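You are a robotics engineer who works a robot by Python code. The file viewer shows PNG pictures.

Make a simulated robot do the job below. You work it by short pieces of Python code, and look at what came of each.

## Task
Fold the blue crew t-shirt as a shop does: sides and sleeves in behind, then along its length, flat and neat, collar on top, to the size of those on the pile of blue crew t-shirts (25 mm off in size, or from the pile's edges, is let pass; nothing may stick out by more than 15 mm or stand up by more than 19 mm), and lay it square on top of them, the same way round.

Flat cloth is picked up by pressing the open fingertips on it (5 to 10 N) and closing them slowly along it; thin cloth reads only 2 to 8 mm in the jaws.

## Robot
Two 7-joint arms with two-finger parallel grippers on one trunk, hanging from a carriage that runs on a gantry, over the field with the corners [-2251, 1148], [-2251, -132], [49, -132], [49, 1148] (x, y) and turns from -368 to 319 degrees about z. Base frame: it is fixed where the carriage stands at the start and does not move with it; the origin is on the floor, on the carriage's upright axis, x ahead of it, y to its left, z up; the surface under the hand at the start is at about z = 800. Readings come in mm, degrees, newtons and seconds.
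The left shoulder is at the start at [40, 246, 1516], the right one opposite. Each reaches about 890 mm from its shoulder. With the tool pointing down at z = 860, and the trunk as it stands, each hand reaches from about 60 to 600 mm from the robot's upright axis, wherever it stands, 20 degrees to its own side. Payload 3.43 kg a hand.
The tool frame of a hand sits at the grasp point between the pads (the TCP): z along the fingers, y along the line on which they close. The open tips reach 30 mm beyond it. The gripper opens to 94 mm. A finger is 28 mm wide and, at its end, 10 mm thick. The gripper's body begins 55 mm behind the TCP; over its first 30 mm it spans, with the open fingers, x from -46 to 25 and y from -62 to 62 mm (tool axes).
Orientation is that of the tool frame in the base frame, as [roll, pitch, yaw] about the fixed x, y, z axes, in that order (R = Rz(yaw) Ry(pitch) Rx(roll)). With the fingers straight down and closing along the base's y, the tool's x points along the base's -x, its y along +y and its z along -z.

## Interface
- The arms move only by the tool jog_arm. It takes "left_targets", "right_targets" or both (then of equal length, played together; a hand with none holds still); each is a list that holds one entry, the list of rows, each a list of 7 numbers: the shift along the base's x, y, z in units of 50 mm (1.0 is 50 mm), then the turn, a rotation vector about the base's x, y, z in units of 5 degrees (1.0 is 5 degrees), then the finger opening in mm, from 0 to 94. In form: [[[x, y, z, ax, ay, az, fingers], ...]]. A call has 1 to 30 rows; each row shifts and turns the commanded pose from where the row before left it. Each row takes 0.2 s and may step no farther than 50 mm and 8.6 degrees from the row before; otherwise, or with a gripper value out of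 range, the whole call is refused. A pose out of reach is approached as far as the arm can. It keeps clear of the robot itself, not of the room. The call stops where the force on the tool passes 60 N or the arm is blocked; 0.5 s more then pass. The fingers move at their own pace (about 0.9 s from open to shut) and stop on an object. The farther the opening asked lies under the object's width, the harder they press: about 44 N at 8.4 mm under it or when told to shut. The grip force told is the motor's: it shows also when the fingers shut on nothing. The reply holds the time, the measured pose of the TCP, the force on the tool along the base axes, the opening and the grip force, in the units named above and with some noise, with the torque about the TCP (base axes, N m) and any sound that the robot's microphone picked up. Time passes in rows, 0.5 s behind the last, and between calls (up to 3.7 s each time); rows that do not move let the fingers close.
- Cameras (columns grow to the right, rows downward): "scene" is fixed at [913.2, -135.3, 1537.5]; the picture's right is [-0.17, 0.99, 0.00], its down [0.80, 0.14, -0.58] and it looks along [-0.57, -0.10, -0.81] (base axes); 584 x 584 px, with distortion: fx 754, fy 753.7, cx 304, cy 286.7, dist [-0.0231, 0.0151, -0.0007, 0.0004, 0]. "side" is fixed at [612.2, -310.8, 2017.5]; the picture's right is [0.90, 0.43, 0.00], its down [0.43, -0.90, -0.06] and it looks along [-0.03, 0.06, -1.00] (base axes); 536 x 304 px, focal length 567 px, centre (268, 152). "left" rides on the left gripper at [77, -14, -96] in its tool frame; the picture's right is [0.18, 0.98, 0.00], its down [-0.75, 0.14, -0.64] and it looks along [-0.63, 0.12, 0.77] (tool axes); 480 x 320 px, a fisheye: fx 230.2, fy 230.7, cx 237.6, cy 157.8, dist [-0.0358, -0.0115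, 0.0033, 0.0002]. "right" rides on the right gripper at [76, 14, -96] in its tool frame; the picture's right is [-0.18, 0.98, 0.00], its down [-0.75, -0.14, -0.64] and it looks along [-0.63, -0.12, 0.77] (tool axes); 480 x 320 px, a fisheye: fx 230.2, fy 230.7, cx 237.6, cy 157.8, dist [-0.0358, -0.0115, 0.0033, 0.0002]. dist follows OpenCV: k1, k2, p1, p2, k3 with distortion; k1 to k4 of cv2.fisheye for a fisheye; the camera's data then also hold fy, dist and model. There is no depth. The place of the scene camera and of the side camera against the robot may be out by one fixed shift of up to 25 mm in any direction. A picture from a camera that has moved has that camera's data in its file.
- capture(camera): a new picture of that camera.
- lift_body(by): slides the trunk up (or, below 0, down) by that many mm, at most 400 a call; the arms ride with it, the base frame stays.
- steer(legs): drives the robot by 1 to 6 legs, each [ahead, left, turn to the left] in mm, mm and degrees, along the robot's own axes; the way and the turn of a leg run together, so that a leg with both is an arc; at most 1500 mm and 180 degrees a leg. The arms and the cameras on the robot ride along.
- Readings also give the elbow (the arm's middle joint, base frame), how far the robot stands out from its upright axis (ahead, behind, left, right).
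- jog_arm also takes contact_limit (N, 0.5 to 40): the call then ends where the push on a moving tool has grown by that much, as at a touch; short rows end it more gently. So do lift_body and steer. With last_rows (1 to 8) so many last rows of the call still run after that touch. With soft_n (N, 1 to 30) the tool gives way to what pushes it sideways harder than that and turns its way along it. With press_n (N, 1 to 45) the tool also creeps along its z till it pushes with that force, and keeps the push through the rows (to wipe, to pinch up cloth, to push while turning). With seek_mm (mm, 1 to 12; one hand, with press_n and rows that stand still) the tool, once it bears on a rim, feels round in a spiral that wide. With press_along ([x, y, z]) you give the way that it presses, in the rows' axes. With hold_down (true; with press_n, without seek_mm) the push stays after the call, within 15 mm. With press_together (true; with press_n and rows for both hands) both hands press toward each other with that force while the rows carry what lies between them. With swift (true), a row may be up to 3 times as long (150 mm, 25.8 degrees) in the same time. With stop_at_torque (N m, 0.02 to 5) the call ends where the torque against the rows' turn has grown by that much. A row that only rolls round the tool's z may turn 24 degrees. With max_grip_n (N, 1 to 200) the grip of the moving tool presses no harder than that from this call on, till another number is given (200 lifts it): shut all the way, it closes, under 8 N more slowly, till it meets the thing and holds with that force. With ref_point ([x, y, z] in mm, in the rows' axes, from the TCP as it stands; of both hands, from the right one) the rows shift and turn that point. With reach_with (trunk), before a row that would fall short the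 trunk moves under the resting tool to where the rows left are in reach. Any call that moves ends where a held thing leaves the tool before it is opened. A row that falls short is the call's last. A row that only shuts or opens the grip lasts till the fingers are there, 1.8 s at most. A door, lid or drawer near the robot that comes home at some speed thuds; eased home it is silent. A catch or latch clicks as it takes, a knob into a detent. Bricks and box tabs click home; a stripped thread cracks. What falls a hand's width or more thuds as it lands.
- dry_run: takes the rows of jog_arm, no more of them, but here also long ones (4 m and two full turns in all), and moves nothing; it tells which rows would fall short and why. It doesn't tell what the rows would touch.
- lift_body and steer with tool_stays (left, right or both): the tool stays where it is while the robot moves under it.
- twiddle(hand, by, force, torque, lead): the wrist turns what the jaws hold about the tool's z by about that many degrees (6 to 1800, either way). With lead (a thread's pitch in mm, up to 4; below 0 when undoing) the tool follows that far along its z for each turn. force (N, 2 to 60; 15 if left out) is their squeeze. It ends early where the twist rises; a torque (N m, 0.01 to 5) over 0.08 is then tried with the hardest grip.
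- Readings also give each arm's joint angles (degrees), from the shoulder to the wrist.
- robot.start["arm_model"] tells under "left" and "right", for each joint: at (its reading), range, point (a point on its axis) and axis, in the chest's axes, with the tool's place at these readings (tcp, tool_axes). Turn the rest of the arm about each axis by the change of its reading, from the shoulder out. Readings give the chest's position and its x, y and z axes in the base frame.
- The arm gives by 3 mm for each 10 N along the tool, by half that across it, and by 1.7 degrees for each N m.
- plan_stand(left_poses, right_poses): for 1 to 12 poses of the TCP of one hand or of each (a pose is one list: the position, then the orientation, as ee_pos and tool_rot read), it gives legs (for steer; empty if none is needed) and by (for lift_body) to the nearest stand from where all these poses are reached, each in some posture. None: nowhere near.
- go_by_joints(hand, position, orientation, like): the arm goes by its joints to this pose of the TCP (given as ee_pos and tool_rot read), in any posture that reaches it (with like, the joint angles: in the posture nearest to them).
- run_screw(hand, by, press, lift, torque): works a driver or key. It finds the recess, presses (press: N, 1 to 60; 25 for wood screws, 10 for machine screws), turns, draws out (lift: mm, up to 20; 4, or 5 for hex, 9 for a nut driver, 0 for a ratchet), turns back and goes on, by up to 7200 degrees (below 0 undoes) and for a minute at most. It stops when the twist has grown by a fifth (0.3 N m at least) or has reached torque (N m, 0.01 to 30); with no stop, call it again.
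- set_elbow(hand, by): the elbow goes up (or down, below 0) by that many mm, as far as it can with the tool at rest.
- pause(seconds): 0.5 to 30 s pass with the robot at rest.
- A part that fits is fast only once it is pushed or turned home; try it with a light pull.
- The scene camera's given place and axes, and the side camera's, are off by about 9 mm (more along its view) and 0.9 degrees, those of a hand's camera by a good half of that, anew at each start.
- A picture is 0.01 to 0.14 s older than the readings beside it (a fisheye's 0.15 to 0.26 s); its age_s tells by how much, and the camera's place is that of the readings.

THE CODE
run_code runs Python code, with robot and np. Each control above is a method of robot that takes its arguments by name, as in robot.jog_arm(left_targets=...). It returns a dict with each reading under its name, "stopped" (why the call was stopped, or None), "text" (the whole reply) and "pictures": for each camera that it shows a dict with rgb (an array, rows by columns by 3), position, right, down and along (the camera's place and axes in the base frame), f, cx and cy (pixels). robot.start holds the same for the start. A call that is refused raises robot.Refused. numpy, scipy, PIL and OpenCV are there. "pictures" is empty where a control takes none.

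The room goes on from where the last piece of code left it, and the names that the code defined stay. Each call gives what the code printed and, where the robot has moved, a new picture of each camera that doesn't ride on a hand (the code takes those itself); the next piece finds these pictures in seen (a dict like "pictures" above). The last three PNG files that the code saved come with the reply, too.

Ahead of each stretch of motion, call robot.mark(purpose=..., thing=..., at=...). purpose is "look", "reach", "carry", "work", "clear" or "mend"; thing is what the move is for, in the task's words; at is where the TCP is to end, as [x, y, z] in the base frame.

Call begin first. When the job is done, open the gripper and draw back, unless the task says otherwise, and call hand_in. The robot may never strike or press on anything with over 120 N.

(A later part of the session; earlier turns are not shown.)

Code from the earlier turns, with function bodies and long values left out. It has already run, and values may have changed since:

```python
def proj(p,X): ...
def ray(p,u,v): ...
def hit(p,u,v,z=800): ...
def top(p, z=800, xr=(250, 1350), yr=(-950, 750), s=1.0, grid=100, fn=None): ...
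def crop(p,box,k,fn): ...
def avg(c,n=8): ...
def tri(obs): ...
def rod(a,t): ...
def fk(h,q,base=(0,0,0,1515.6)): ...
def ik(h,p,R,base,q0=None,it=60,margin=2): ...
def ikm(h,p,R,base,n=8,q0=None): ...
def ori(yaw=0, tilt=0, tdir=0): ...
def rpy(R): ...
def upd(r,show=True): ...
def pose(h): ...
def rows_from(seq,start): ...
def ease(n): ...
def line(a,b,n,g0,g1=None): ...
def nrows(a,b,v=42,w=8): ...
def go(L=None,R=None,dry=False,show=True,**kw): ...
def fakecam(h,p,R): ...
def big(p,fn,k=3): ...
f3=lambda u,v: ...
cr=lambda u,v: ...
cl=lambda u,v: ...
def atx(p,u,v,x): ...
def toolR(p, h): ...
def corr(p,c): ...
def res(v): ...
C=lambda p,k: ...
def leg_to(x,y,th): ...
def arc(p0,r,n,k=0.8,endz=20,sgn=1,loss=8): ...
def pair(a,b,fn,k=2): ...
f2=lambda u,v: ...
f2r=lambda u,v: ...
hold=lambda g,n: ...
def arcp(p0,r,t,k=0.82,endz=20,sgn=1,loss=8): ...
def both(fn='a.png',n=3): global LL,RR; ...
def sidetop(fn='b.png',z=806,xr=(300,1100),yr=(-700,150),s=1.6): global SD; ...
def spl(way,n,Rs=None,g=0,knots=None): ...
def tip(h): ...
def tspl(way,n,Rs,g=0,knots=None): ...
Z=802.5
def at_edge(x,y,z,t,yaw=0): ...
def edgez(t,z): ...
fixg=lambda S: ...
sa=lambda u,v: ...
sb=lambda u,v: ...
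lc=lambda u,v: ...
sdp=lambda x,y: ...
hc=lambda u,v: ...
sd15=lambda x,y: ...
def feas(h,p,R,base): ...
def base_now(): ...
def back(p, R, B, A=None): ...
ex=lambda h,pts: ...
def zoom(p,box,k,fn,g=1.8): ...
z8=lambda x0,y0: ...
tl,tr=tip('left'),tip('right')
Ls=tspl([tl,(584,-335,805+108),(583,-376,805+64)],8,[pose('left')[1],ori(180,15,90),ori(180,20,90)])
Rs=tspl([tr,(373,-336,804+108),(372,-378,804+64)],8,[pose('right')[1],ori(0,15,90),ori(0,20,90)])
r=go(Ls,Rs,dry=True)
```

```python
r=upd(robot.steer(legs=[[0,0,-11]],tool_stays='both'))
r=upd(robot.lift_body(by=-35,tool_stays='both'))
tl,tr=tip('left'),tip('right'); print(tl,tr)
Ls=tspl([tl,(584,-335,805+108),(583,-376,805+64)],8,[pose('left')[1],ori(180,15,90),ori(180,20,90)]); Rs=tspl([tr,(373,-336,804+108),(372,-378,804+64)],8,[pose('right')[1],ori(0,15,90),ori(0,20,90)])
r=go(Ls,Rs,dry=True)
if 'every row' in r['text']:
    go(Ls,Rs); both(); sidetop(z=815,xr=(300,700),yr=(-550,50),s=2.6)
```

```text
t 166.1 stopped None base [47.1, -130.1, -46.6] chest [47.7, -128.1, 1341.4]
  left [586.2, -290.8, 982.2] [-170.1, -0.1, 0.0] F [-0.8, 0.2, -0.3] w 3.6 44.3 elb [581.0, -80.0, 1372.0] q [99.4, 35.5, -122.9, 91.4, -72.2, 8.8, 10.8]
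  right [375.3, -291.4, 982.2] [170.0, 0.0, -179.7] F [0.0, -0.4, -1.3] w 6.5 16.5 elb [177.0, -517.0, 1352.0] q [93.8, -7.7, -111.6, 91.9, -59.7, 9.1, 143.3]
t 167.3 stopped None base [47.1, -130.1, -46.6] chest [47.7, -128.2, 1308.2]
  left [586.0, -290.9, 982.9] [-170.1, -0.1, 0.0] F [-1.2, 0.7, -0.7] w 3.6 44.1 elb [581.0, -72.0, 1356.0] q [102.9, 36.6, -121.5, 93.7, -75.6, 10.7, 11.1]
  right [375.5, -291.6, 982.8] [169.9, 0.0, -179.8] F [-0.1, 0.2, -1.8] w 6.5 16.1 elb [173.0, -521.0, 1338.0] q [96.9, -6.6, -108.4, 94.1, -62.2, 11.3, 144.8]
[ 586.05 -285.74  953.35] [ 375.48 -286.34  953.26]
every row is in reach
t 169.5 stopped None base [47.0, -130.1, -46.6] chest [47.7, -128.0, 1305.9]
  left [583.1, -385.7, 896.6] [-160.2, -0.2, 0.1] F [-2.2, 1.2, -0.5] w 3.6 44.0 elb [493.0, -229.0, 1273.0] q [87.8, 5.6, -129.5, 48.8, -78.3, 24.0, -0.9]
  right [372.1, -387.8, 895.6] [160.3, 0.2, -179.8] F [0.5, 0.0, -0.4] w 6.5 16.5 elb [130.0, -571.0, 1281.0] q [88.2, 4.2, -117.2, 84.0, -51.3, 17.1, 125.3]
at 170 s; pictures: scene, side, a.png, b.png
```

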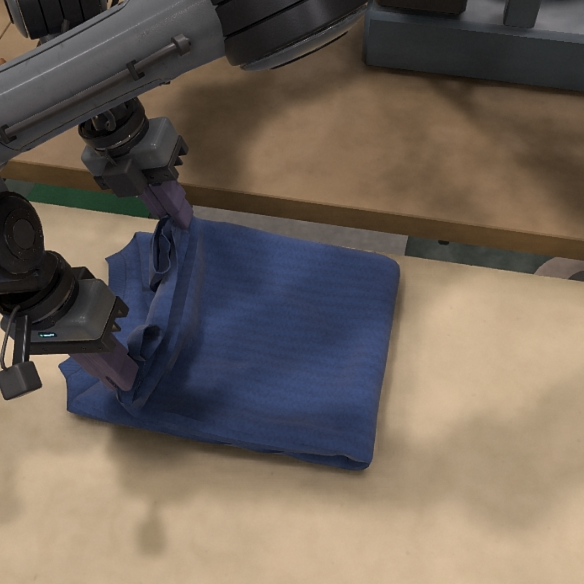

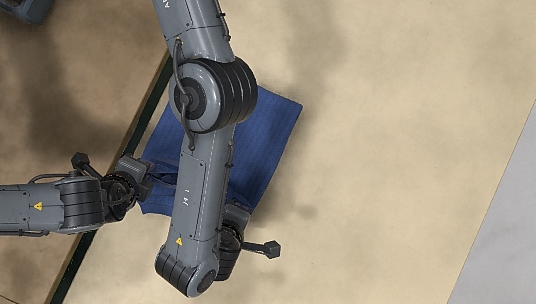

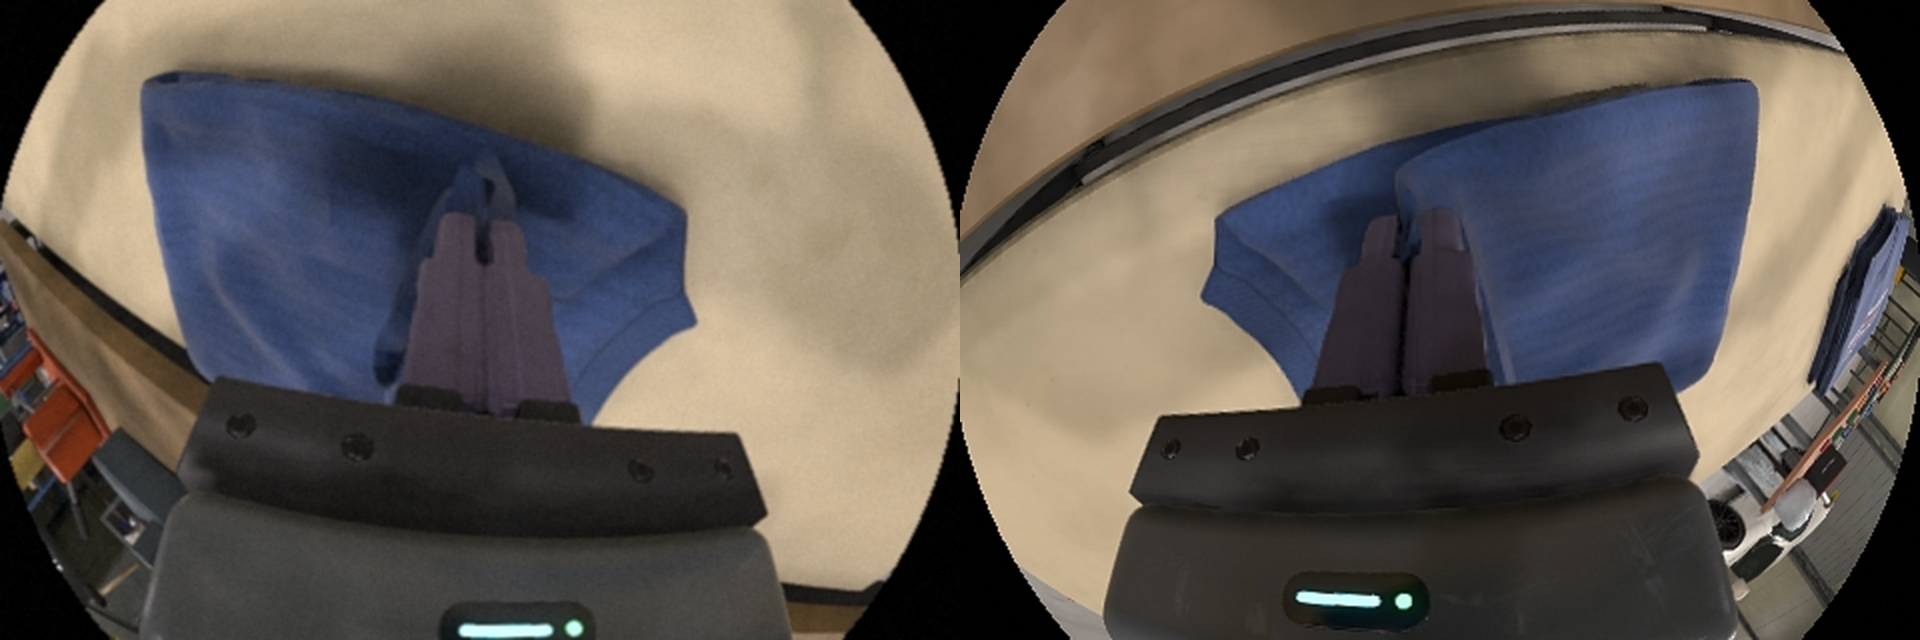

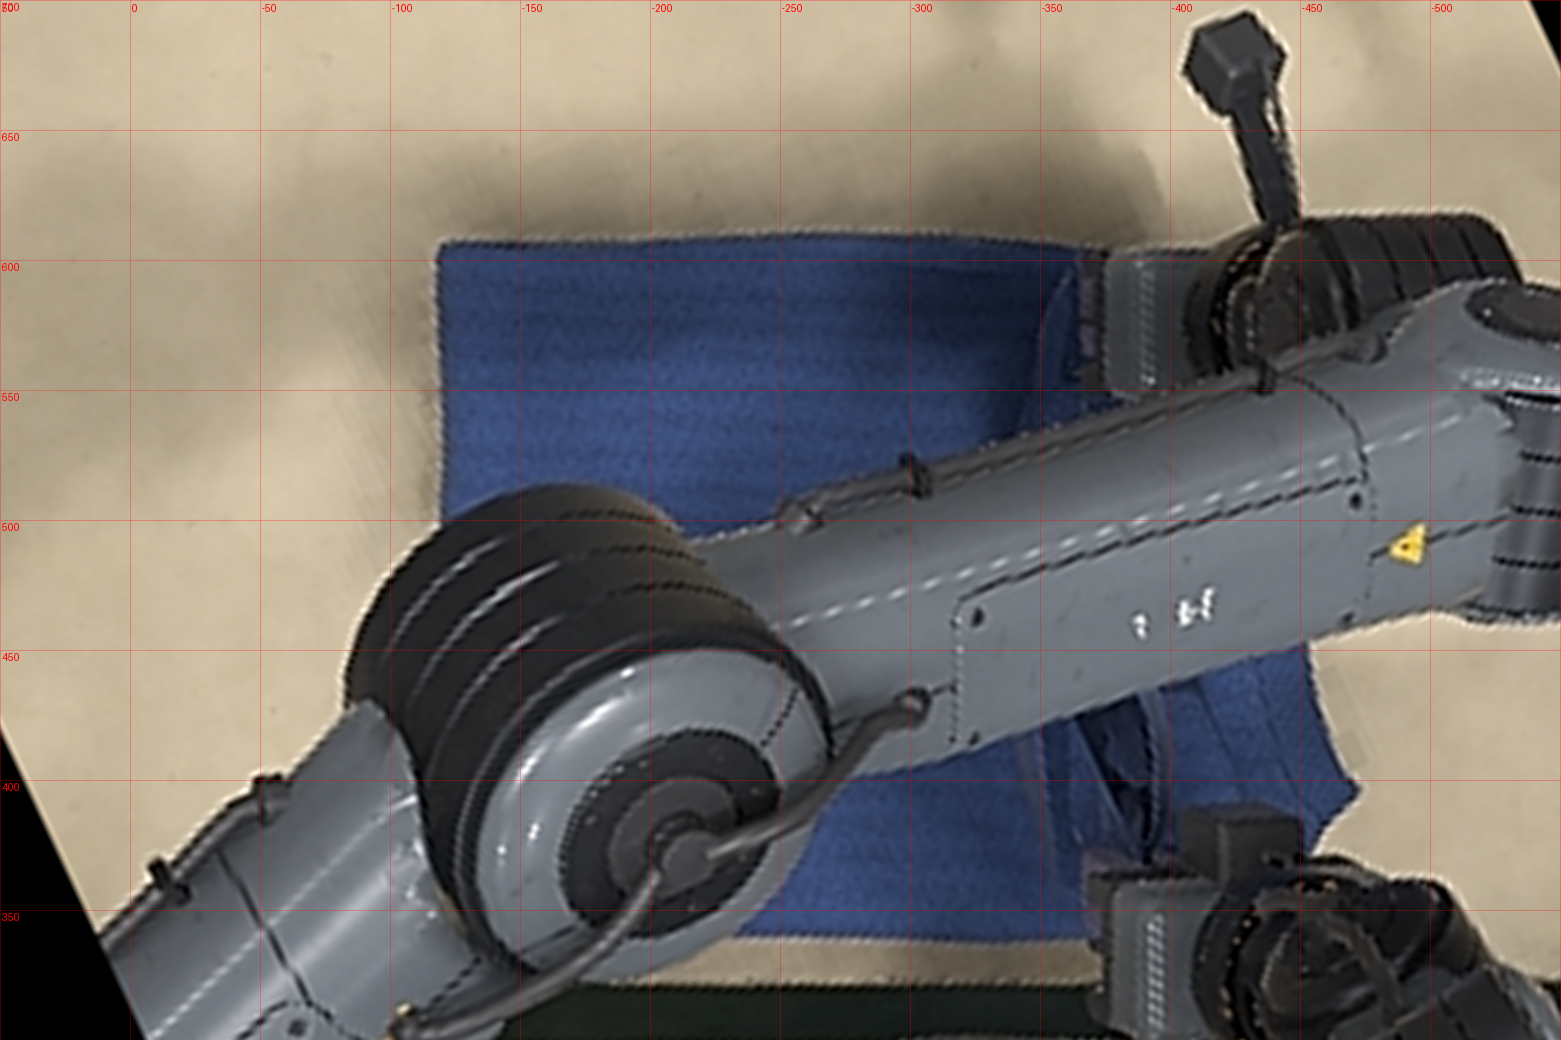

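```python
tl,tr=tip('left'),tip('right')
Ls=tspl([tl,(583,-394,805+44),(583,-408,805+27)],5,[pose('left')[1],ori(180,20,90),ori(180,18,90)]); Rs=tspl([tr,(373,-396,804+44),(374,-410,804+27)],5,[pose('right')[1],ori(0,20,90),ori(0,18,90)])
def opn(S,yaw):
    p,R,g=S[-1]; t=p+30*R[:,2]; out=[]
    for i,(g,dy,dz,tt) in enumerate([(16,0,0,18),(30,-3,1,16),(44,-8,2,12),(56,-14,3,8),(64,-20,3,4),(64,-24,3,0)]):
        R=ori(yaw,tt,90); out.append((t+[0,dy,dz]-30*R[:,2],R,g))
    return S+out
Ls,Rs=opn(Ls,180),opn(Rs,0)
r=go(Ls,Rs,dry=True)
if 'every row' in r['text']:
    go(Ls,Rs); both(); zoom(avg('scene',4),(30,190,430,490),4,'b.png',1.6)
```

```text
every row is in reach
t 181.8 stopped None base [47.0, -130.1, -46.6] chest [47.5, -128.3, 1305.7]
  left [582.6, -432.6, 865.0] [-179.9, 0.2, -0.4] F [-1.8, 0.2, 0.7] w 64.4 0.1 elb [532.0, -178.0, 1252.0] q [83.0, 17.2, -114.3, 58.6, -63.9, 7.7, 1.0]
  right [373.5, -434.5, 863.8] [179.6, -0.2, 179.7] F [-0.5, 0.6, -0.8] w 64.4 0.0 elb [158.0, -542.0, 1286.0] q [89.6, -2.9, -124.1, 80.6, -56.1, 5.3, 128.7]
at 182 s; pictures: scene, side, a.png, b.png
```

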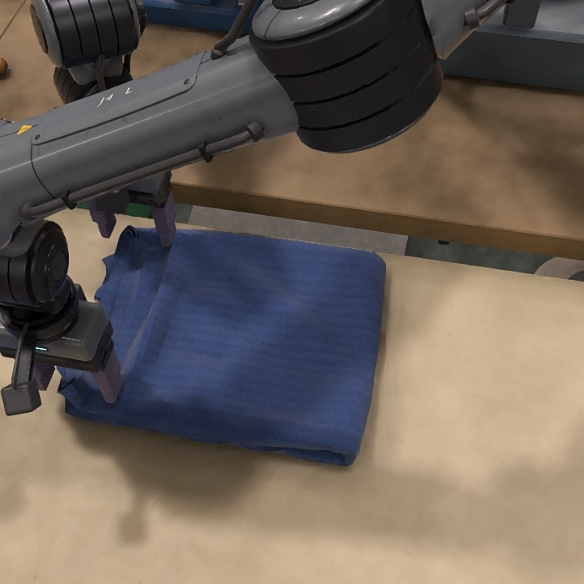

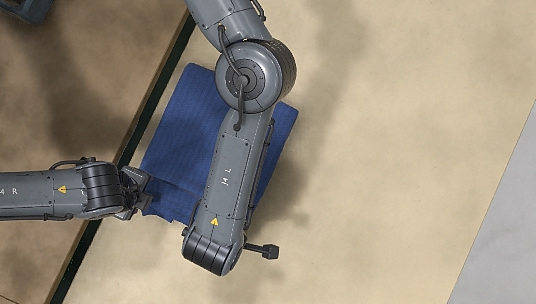

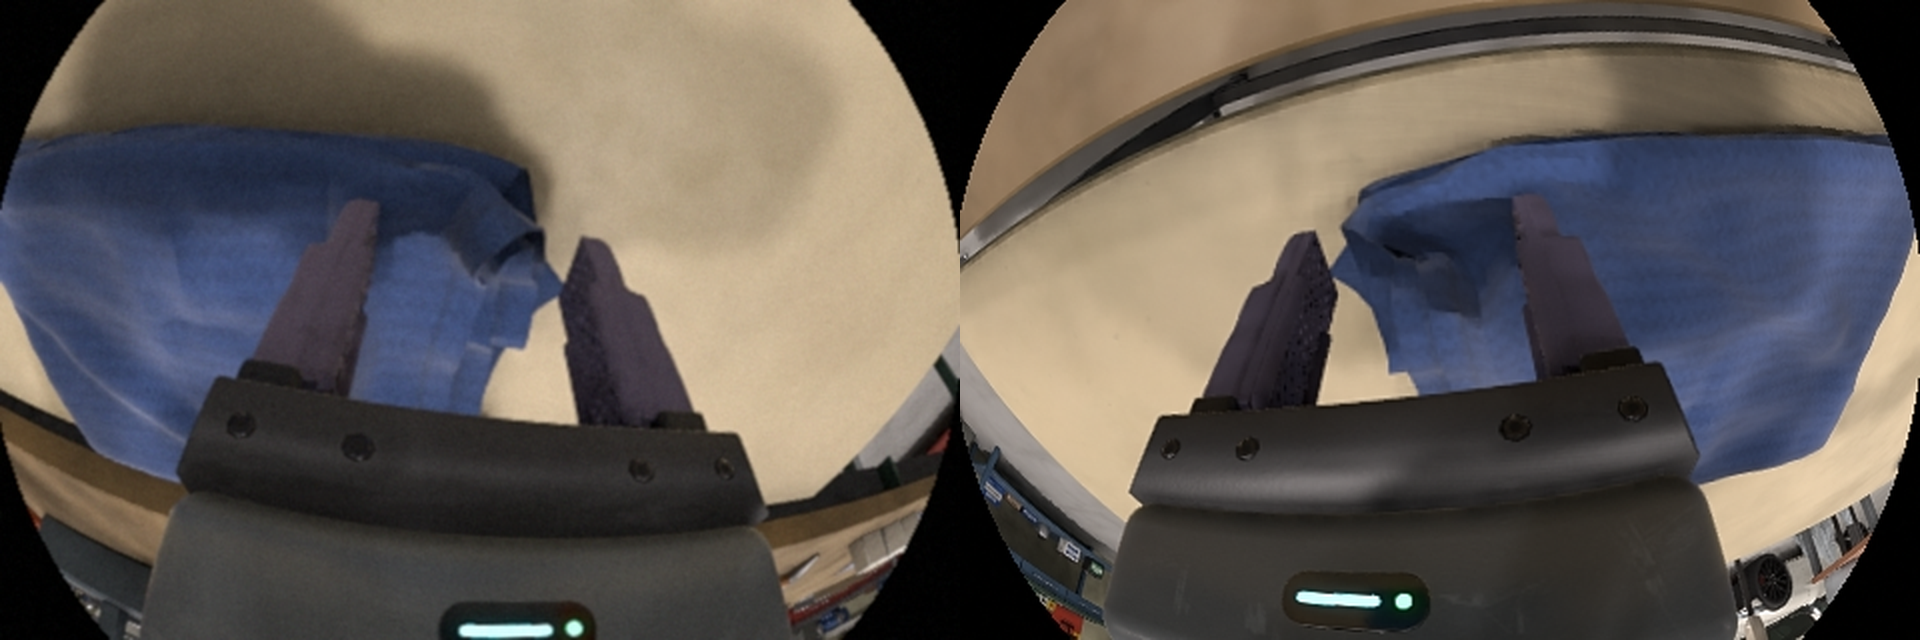

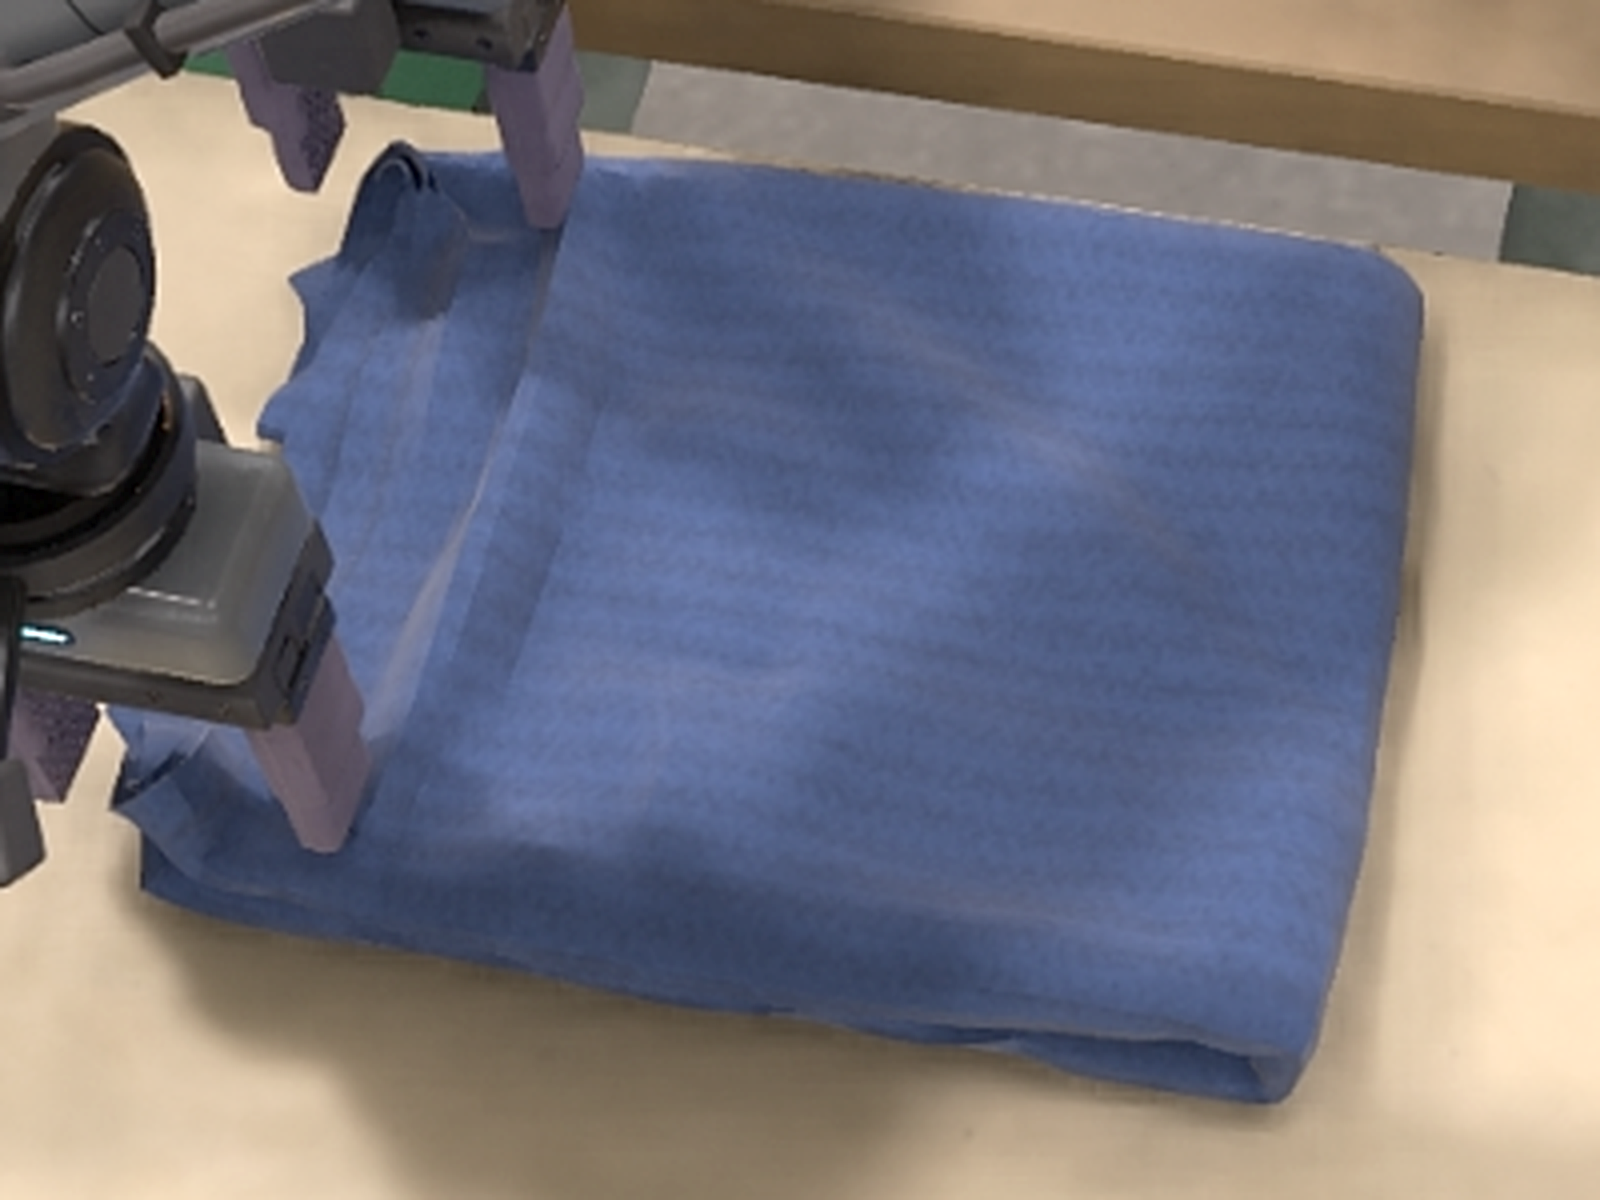

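```python
print(pose('left'),pose('right'))
both('b0.png')
sidetop('s0.png',Z+8,(280,700),(-560,-60),2)
```

```text
(array([ 582.6, -432.6,  865. ]), array([[ 1.  , -0.01, -0.  ],
       [-0.01, -1.  ,  0.  ],
       [-0.  , -0.  , -1.  ]])) (array([ 373.5, -434.5,  863.8]), array([[-1.  ,  0.01, -0.  ],
       [ 0.01,  1.  ,  0.01],
       [ 0.  ,  0.01, -1.  ]]))
at 182 s; pictures: b0.png, s0.png
```

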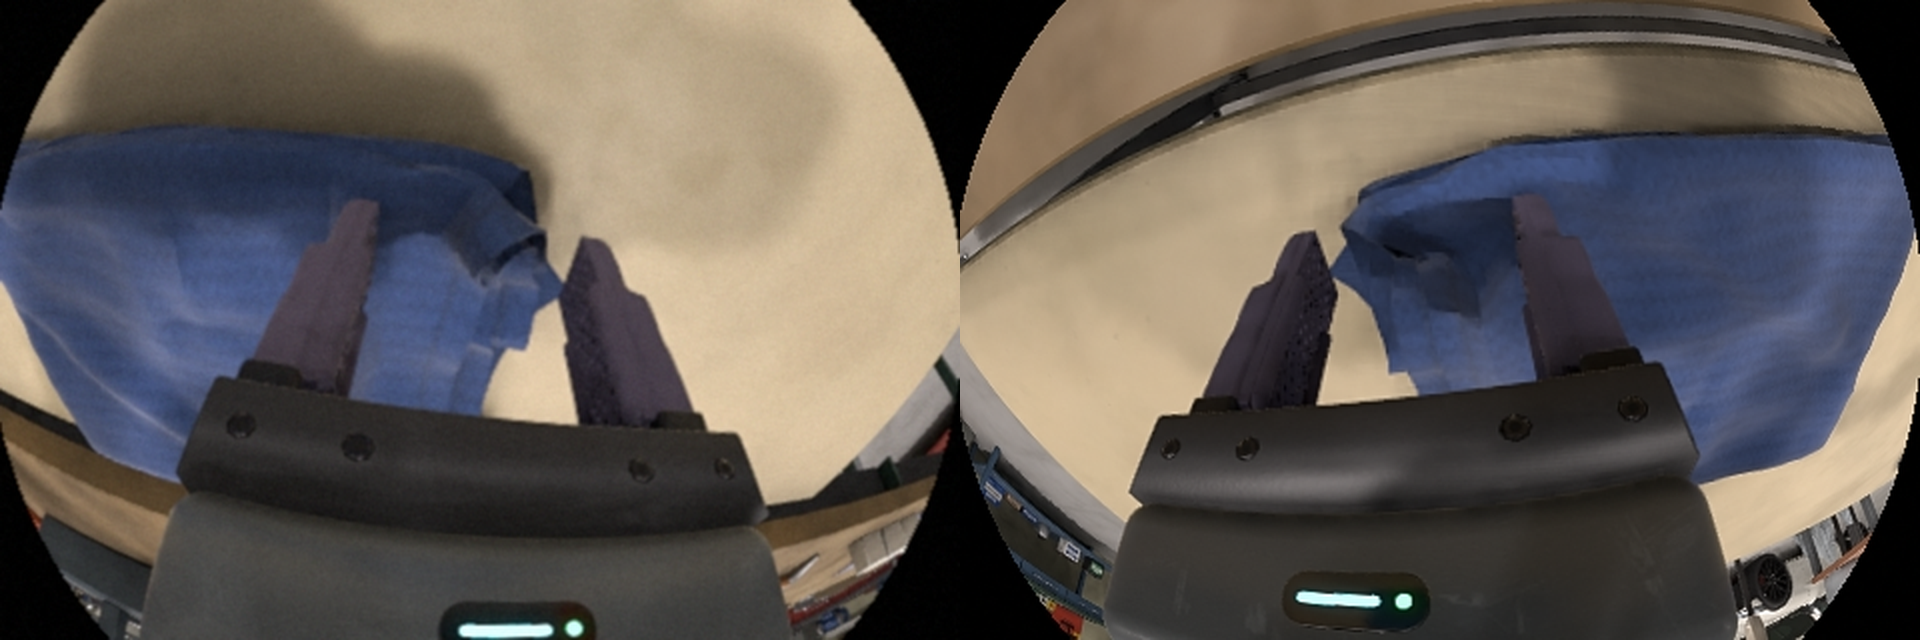

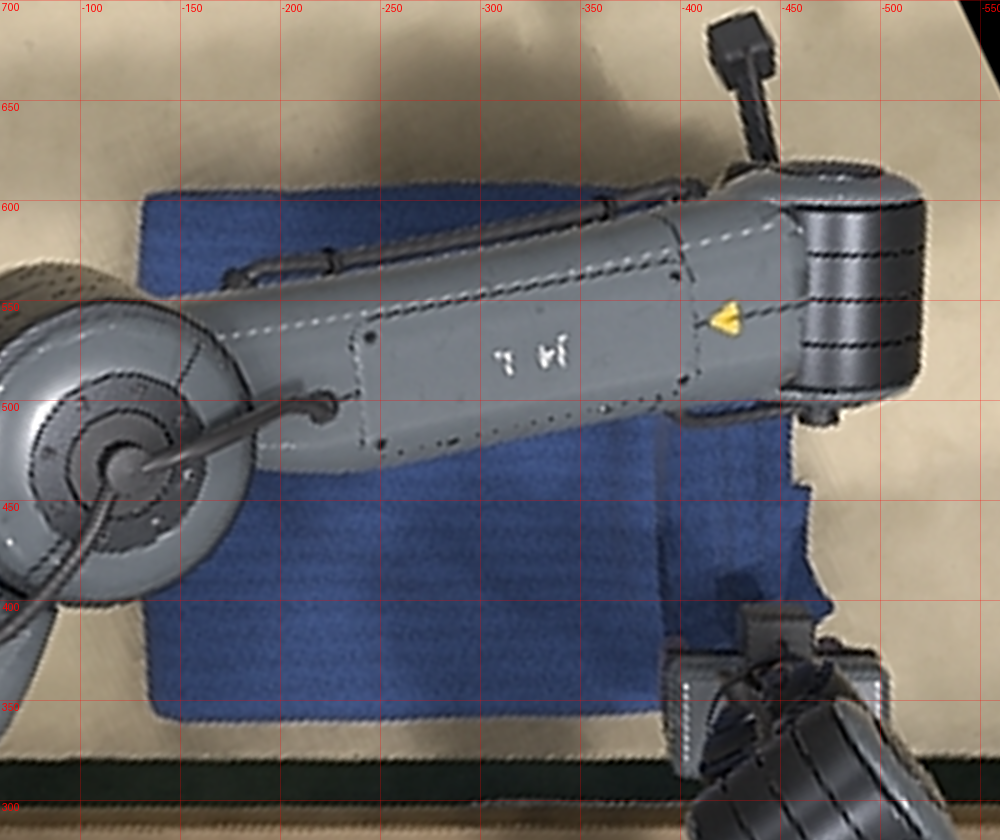

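```python
LL=avg('left',8); RR=avg('right',8); SC=avg('scene',6)
zoom(LL,(180,50,320,220),6,'zl.png',g=2.2)
zoom(RR,(150,50,290,220),6,'zr.png',g=2.2)
big(SC,'sc.png',2)
```

```text
at 182 s; pictures: zl.png, zr.png, sc.png
```

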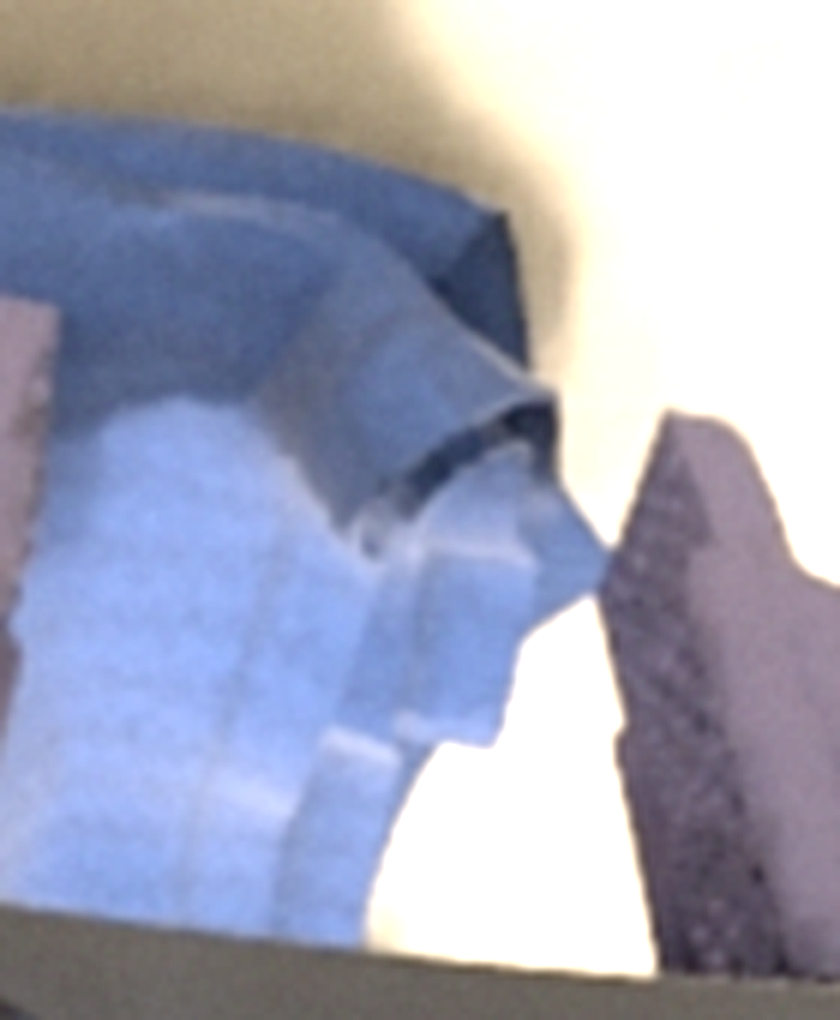

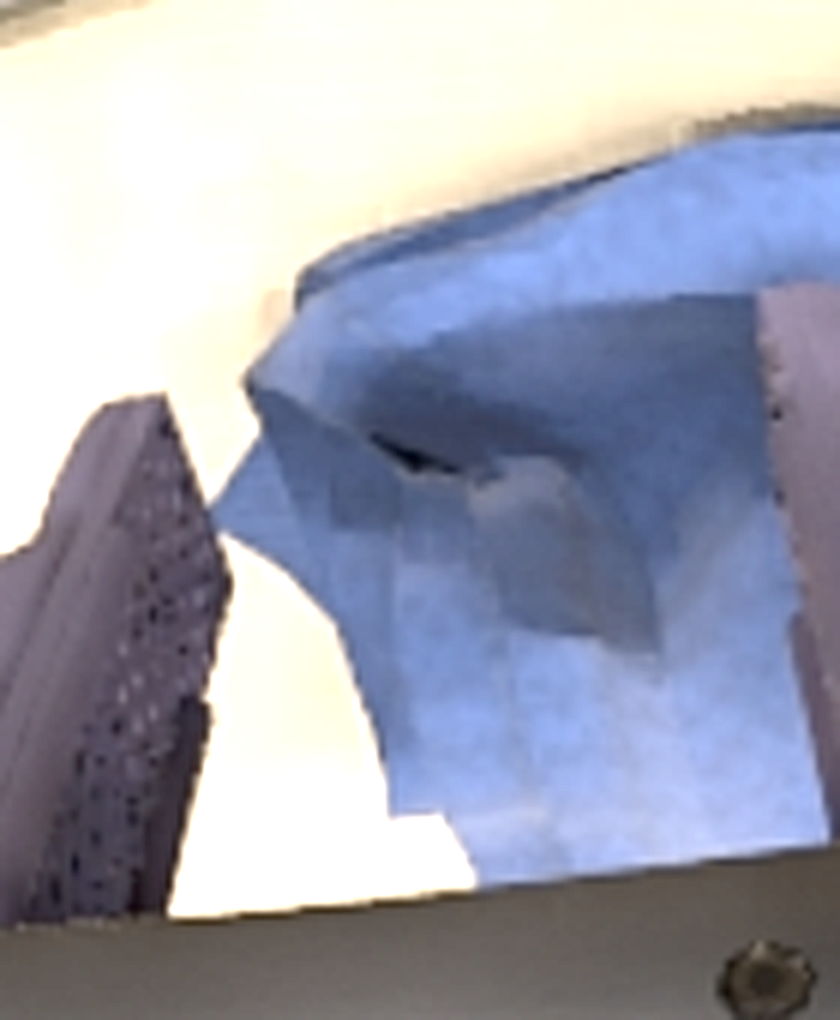

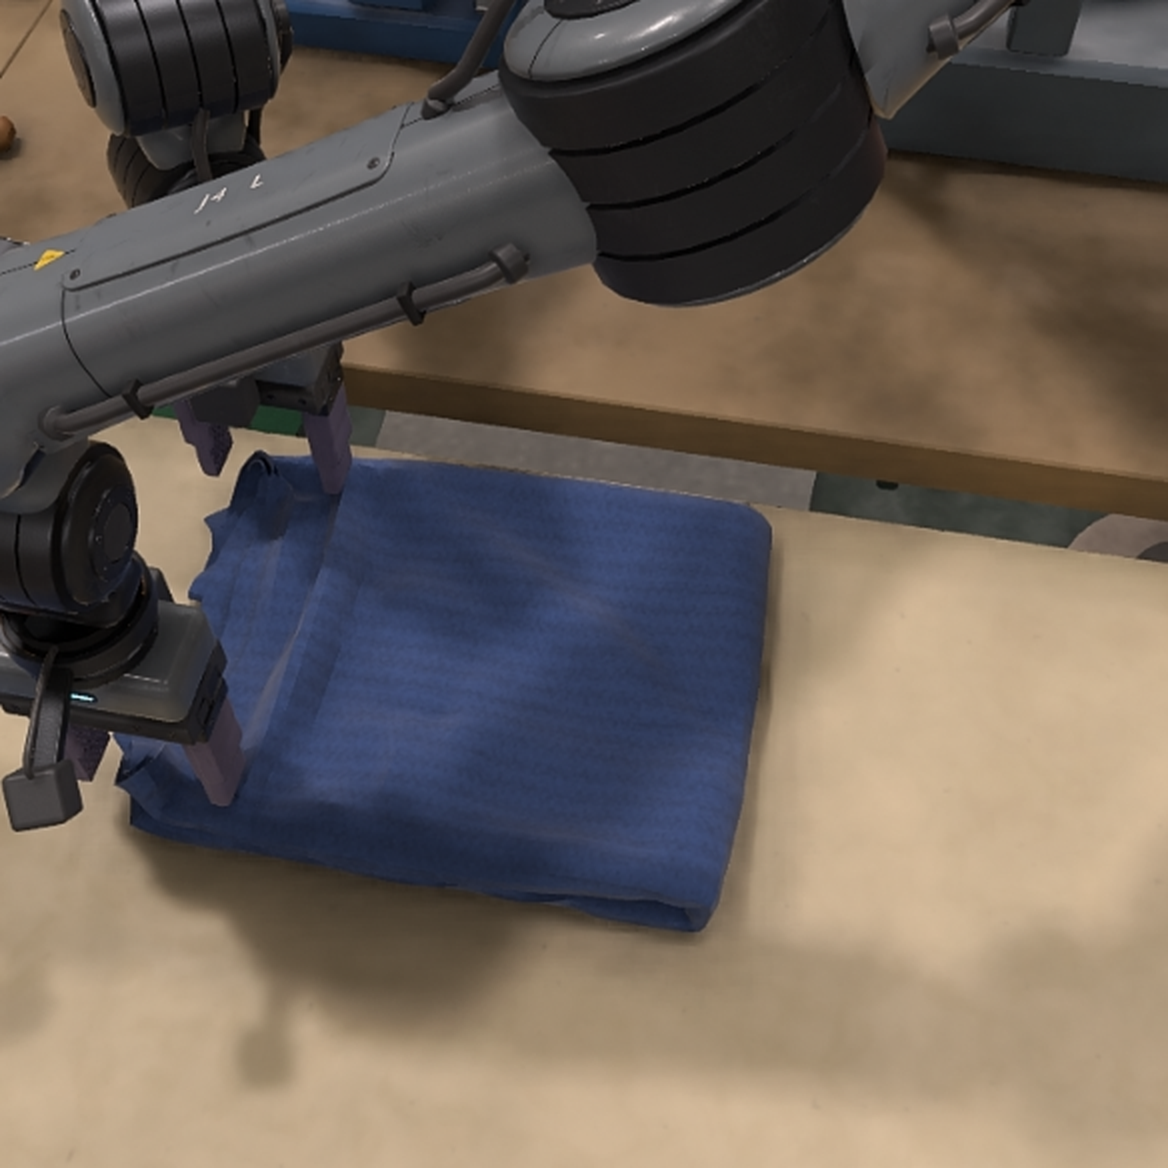

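```python
zoom(SC,(40,210,220,440),5,'zs.png',g=2.2)
top(C(SC,'scene'),z=812,xr=(300,660),yr=(-520,-90),s=2.5,grid=50,fn='ts.png')
```

```text
at 182 s; pictures: zs.png, ts.png
```

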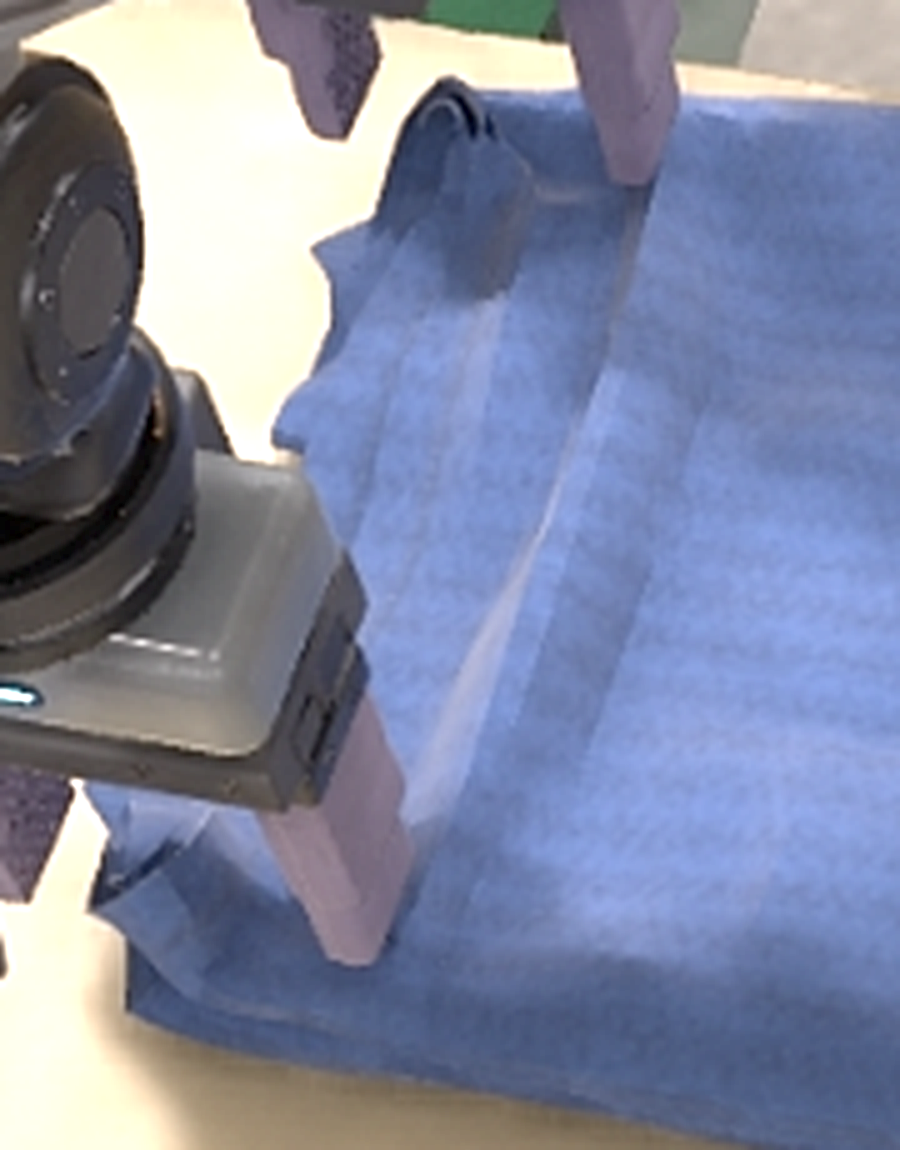

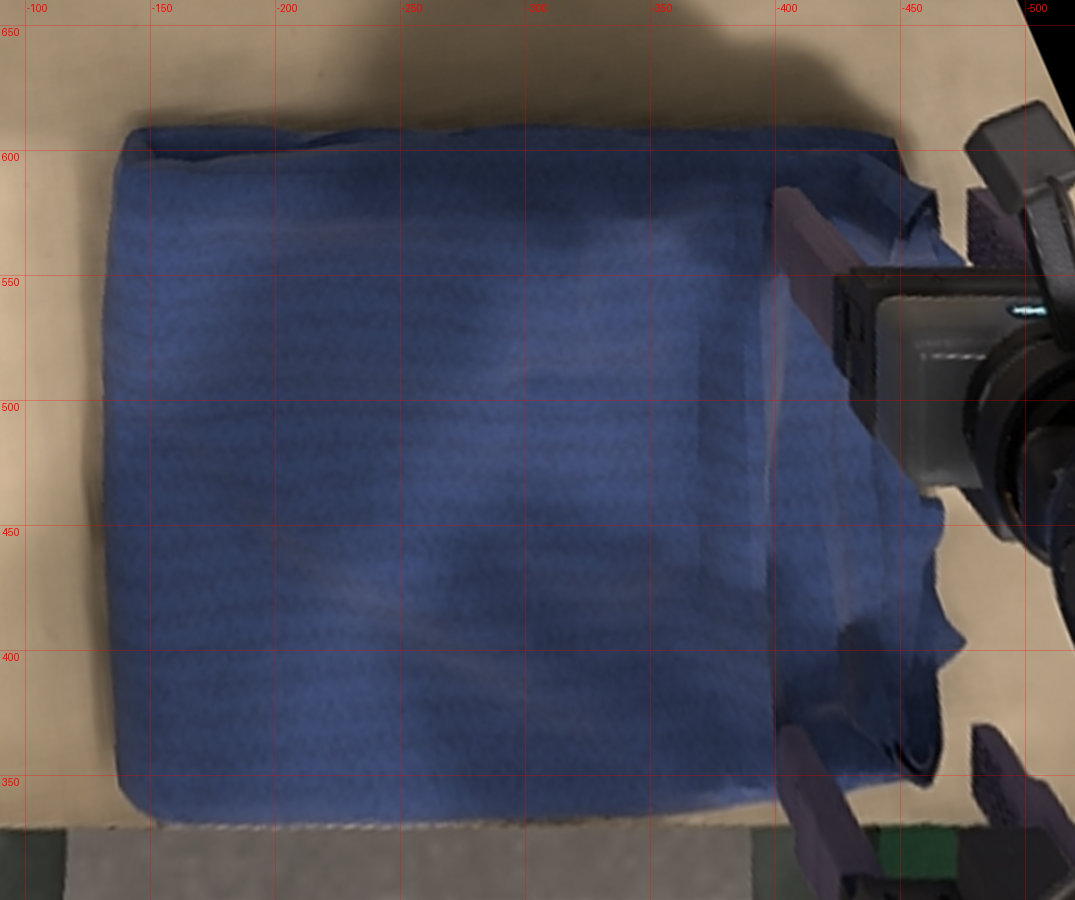

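```python
cs=C(SC,'scene'); cr=C(RR,'right'); cl=C(LL,'left')
zs=lambda u,v:(40+u/5,210+v/5); zr=lambda u,v:(150+u/6,50+v/6); zl=lambda u,v:(180+u/6,50+v/6)
def T(a,b):
    (p1,uv1),(p2,uv2)=a,b
    o1=np.array(p1['position']);o2=np.array(p2['position']);d1=ray(p1,*uv1);d2=ray(p2,*uv2)
    A=np.array([d1,-d2]).T; t=np.linalg.lstsq(A,o2-o1,rcond=None)[0]; q1=o1+d1*t[0]; q2=o2+d2*t[1]
    return ((q1+q2)/2).round(1),round(np.linalg.norm(q1-q2),1)
print('near neck pt',T((cs,zs(312,248)),(cr,zr(212,520))))
print('near flap corner',T((cs,zs(272,440)),(cr,zr(390,815))))
print('near ear top',T((cs,zs(448,80)),(cr,zr(370,435))), T((cs,zs(448,80)),(cr,zr(248,380))))
print('near ear tip',T((cs,zs(500,295)),(cr,zr(660,650))),T((cs,zs(470,290)),(cr,zr(510,620))))
print('near ear knee',T((cs,zs(530,180)),(cr,zr(555,460))))
print('far neck',T((cs,zs(80,782)),(cl,zl(612,565))))
print('far shoulder',T((cs,zs(128,1008)),(cl,zl(502,212))))
print('far ear top',T((cs,zs(92,905)),(cl,zl(555,400))))
print('far ear tip',T((cs,zs(210,815)),(cl,zl(360,550))))
for z in (815,825,835): print(z,hit(cr,*zr(660,650),z).round(),hit(cr,*zr(510,620),z).round(),hit(cr,*zr(555,460),z).round(),hit(cr,*zr(370,435),z).round(),hit(cr,*zr(248,380),z).round(),'|',hit(cl,*zl(360,550),z).round(),hit(cl,*zl(555,400),z).round(),hit(cl,*zl(260,400),z).round())
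```

```text
near neck pt (array([ 397.4, -479.7,  802.5]), np.float64(0.3))
near flap corner (array([ 457.3, -467.4,  808. ]), np.float64(0.1))
near ear top (array([ 368., -446.,  839.]), np.float64(2.6)) (array([ 361.2, -454.7,  831.1]), np.float64(7.1))
near ear tip (array([ 417.2, -419.6,  823.9]), np.float64(3.4)) (array([ 412.1, -435.1,  816.6]), np.float64(6.3))
near ear knee (array([ 383.2, -425.7,  824.6]), np.float64(2.3))
far neck (array([ 552.9, -477.3,  806.9]), np.float64(2.6))
far shoulder (array([ 604.8, -446.2,  812.2]), np.float64(0.4))
far ear top (array([ 592.5, -453. ,  833.8]), np.float64(0.1))
far ear tip (array([ 567.4, -436.3,  832.6]), np.float64(1.0))
815 [ 424. -418.  815.] [ 415. -438.  815.] [ 390. -428.  815.] [ 381. -450.  815.] [ 370. -464.  815.] | [ 555. -439.  815.] [ 583. -458.  815.] [ 576. -422.  815.]
825 [ 416. -418.  825.] [ 407. -437.  825.] [ 383. -427.  825.] [ 376. -448.  825.] [ 365. -460.  825.] | [ 563. -437.  825.] [ 588. -455.  825.] [ 582. -422.  825.]
835 [ 407. -418.  835.] [ 399. -435.  835.] [ 377. -426.  835.] [ 370. -446.  835.] [ 360. -457.  835.] | [ 570. -436.  835.] [ 593. -453.  835.] [ 587. -421.  835.]
at 182 s; pictures: none, as the robot has not moved
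```

```python
Lt=tip('left'); Rt=tip('right')
RL=ori(180); RRo=ori(0)
La=tspl([Lt,(556,-433,838),(544,-432,837),(544,-432,827)],7,[pose('left')[1],RL,RL,RL],g=[64,64,0,0],knots=[0,.3,.55,1])
Ra=tspl([Rt,(398,-435,838),(411,-435,837),(411,-435,826)],7,[pose('right')[1],RRo,ori(0,5,0),ori(0,5,0)],g=[64,64,0,0],knots=[0,.3,.55,1])
La+= [La[-1]]; Ra+=[Ra[-1]]
Lb=tspl([(544,-432,827),(580,-443,826),(612,-453,823)],8,[RL,ori(180,3,-25),ori(180,7,-25)],g=0)
Rb=tspl([(411,-435,826),(378,-446,825),(345,-456,822)],8,[ori(0,5,0),ori(0,3,0),RRo],g=0)
print([round(x[2]) for x in La])
r=go(La+Lb,Ra+Rb,dry=True)
```

```text
[64, 64, 37, 0, 0, 0, 0, 0]
every row is in reach
at 182 s; pictures: scene, side
```

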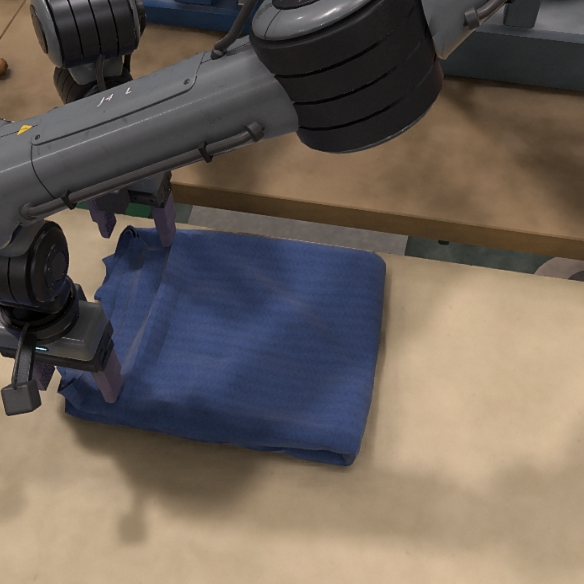

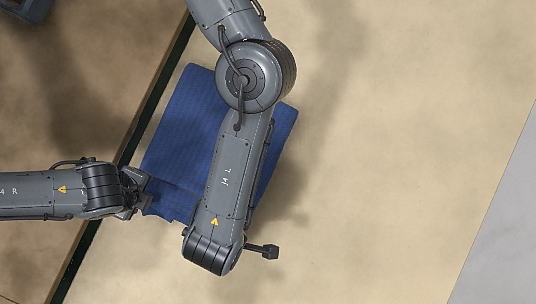

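```python
La=tspl([Lt,(556,-433,839),(544,-432,838),(544,-432,830)],8,[pose('left')[1],RL,RL,RL],g=[64,60,0,0],knots=[0,.25,.5,1])
Ra=tspl([Rt,(398,-435,839),(411,-435,838),(411,-435,829)],8,[pose('right')[1],RRo,ori(0,5,0),ori(0,5,0)],g=[64,60,0,0],knots=[0,.25,.5,1])
robot.mark(purpose='reach',thing='curled hem corners of the t-shirt',at=[544,-432,860])
r=go(La,Ra)
both('b1.png')
```

```text
t 184.0 stopped None base [47.1, -130.1, -46.6] chest [47.7, -128.2, 1305.7]
  left [544.9, -431.3, 859.4] [-179.9, -0.1, 0.2] F [-0.8, 0.3, -0.3] w 0.0 34.0 elb [534.0, -174.0, 1249.0] q [82.1, 17.9, -112.4, 65.9, -64.4, 2.9, 7.1]
  right [408.5, -434.4, 859.0] [-179.9, 5.2, -179.9] F [-0.3, -0.3, -1.0] w 0.0 34.5 elb [164.0, -534.0, 1277.0] q [88.0, -4.6, -123.7, 76.1, -52.7, 2.5, 126.4]
at 184 s; pictures: scene, side, b1.png
```

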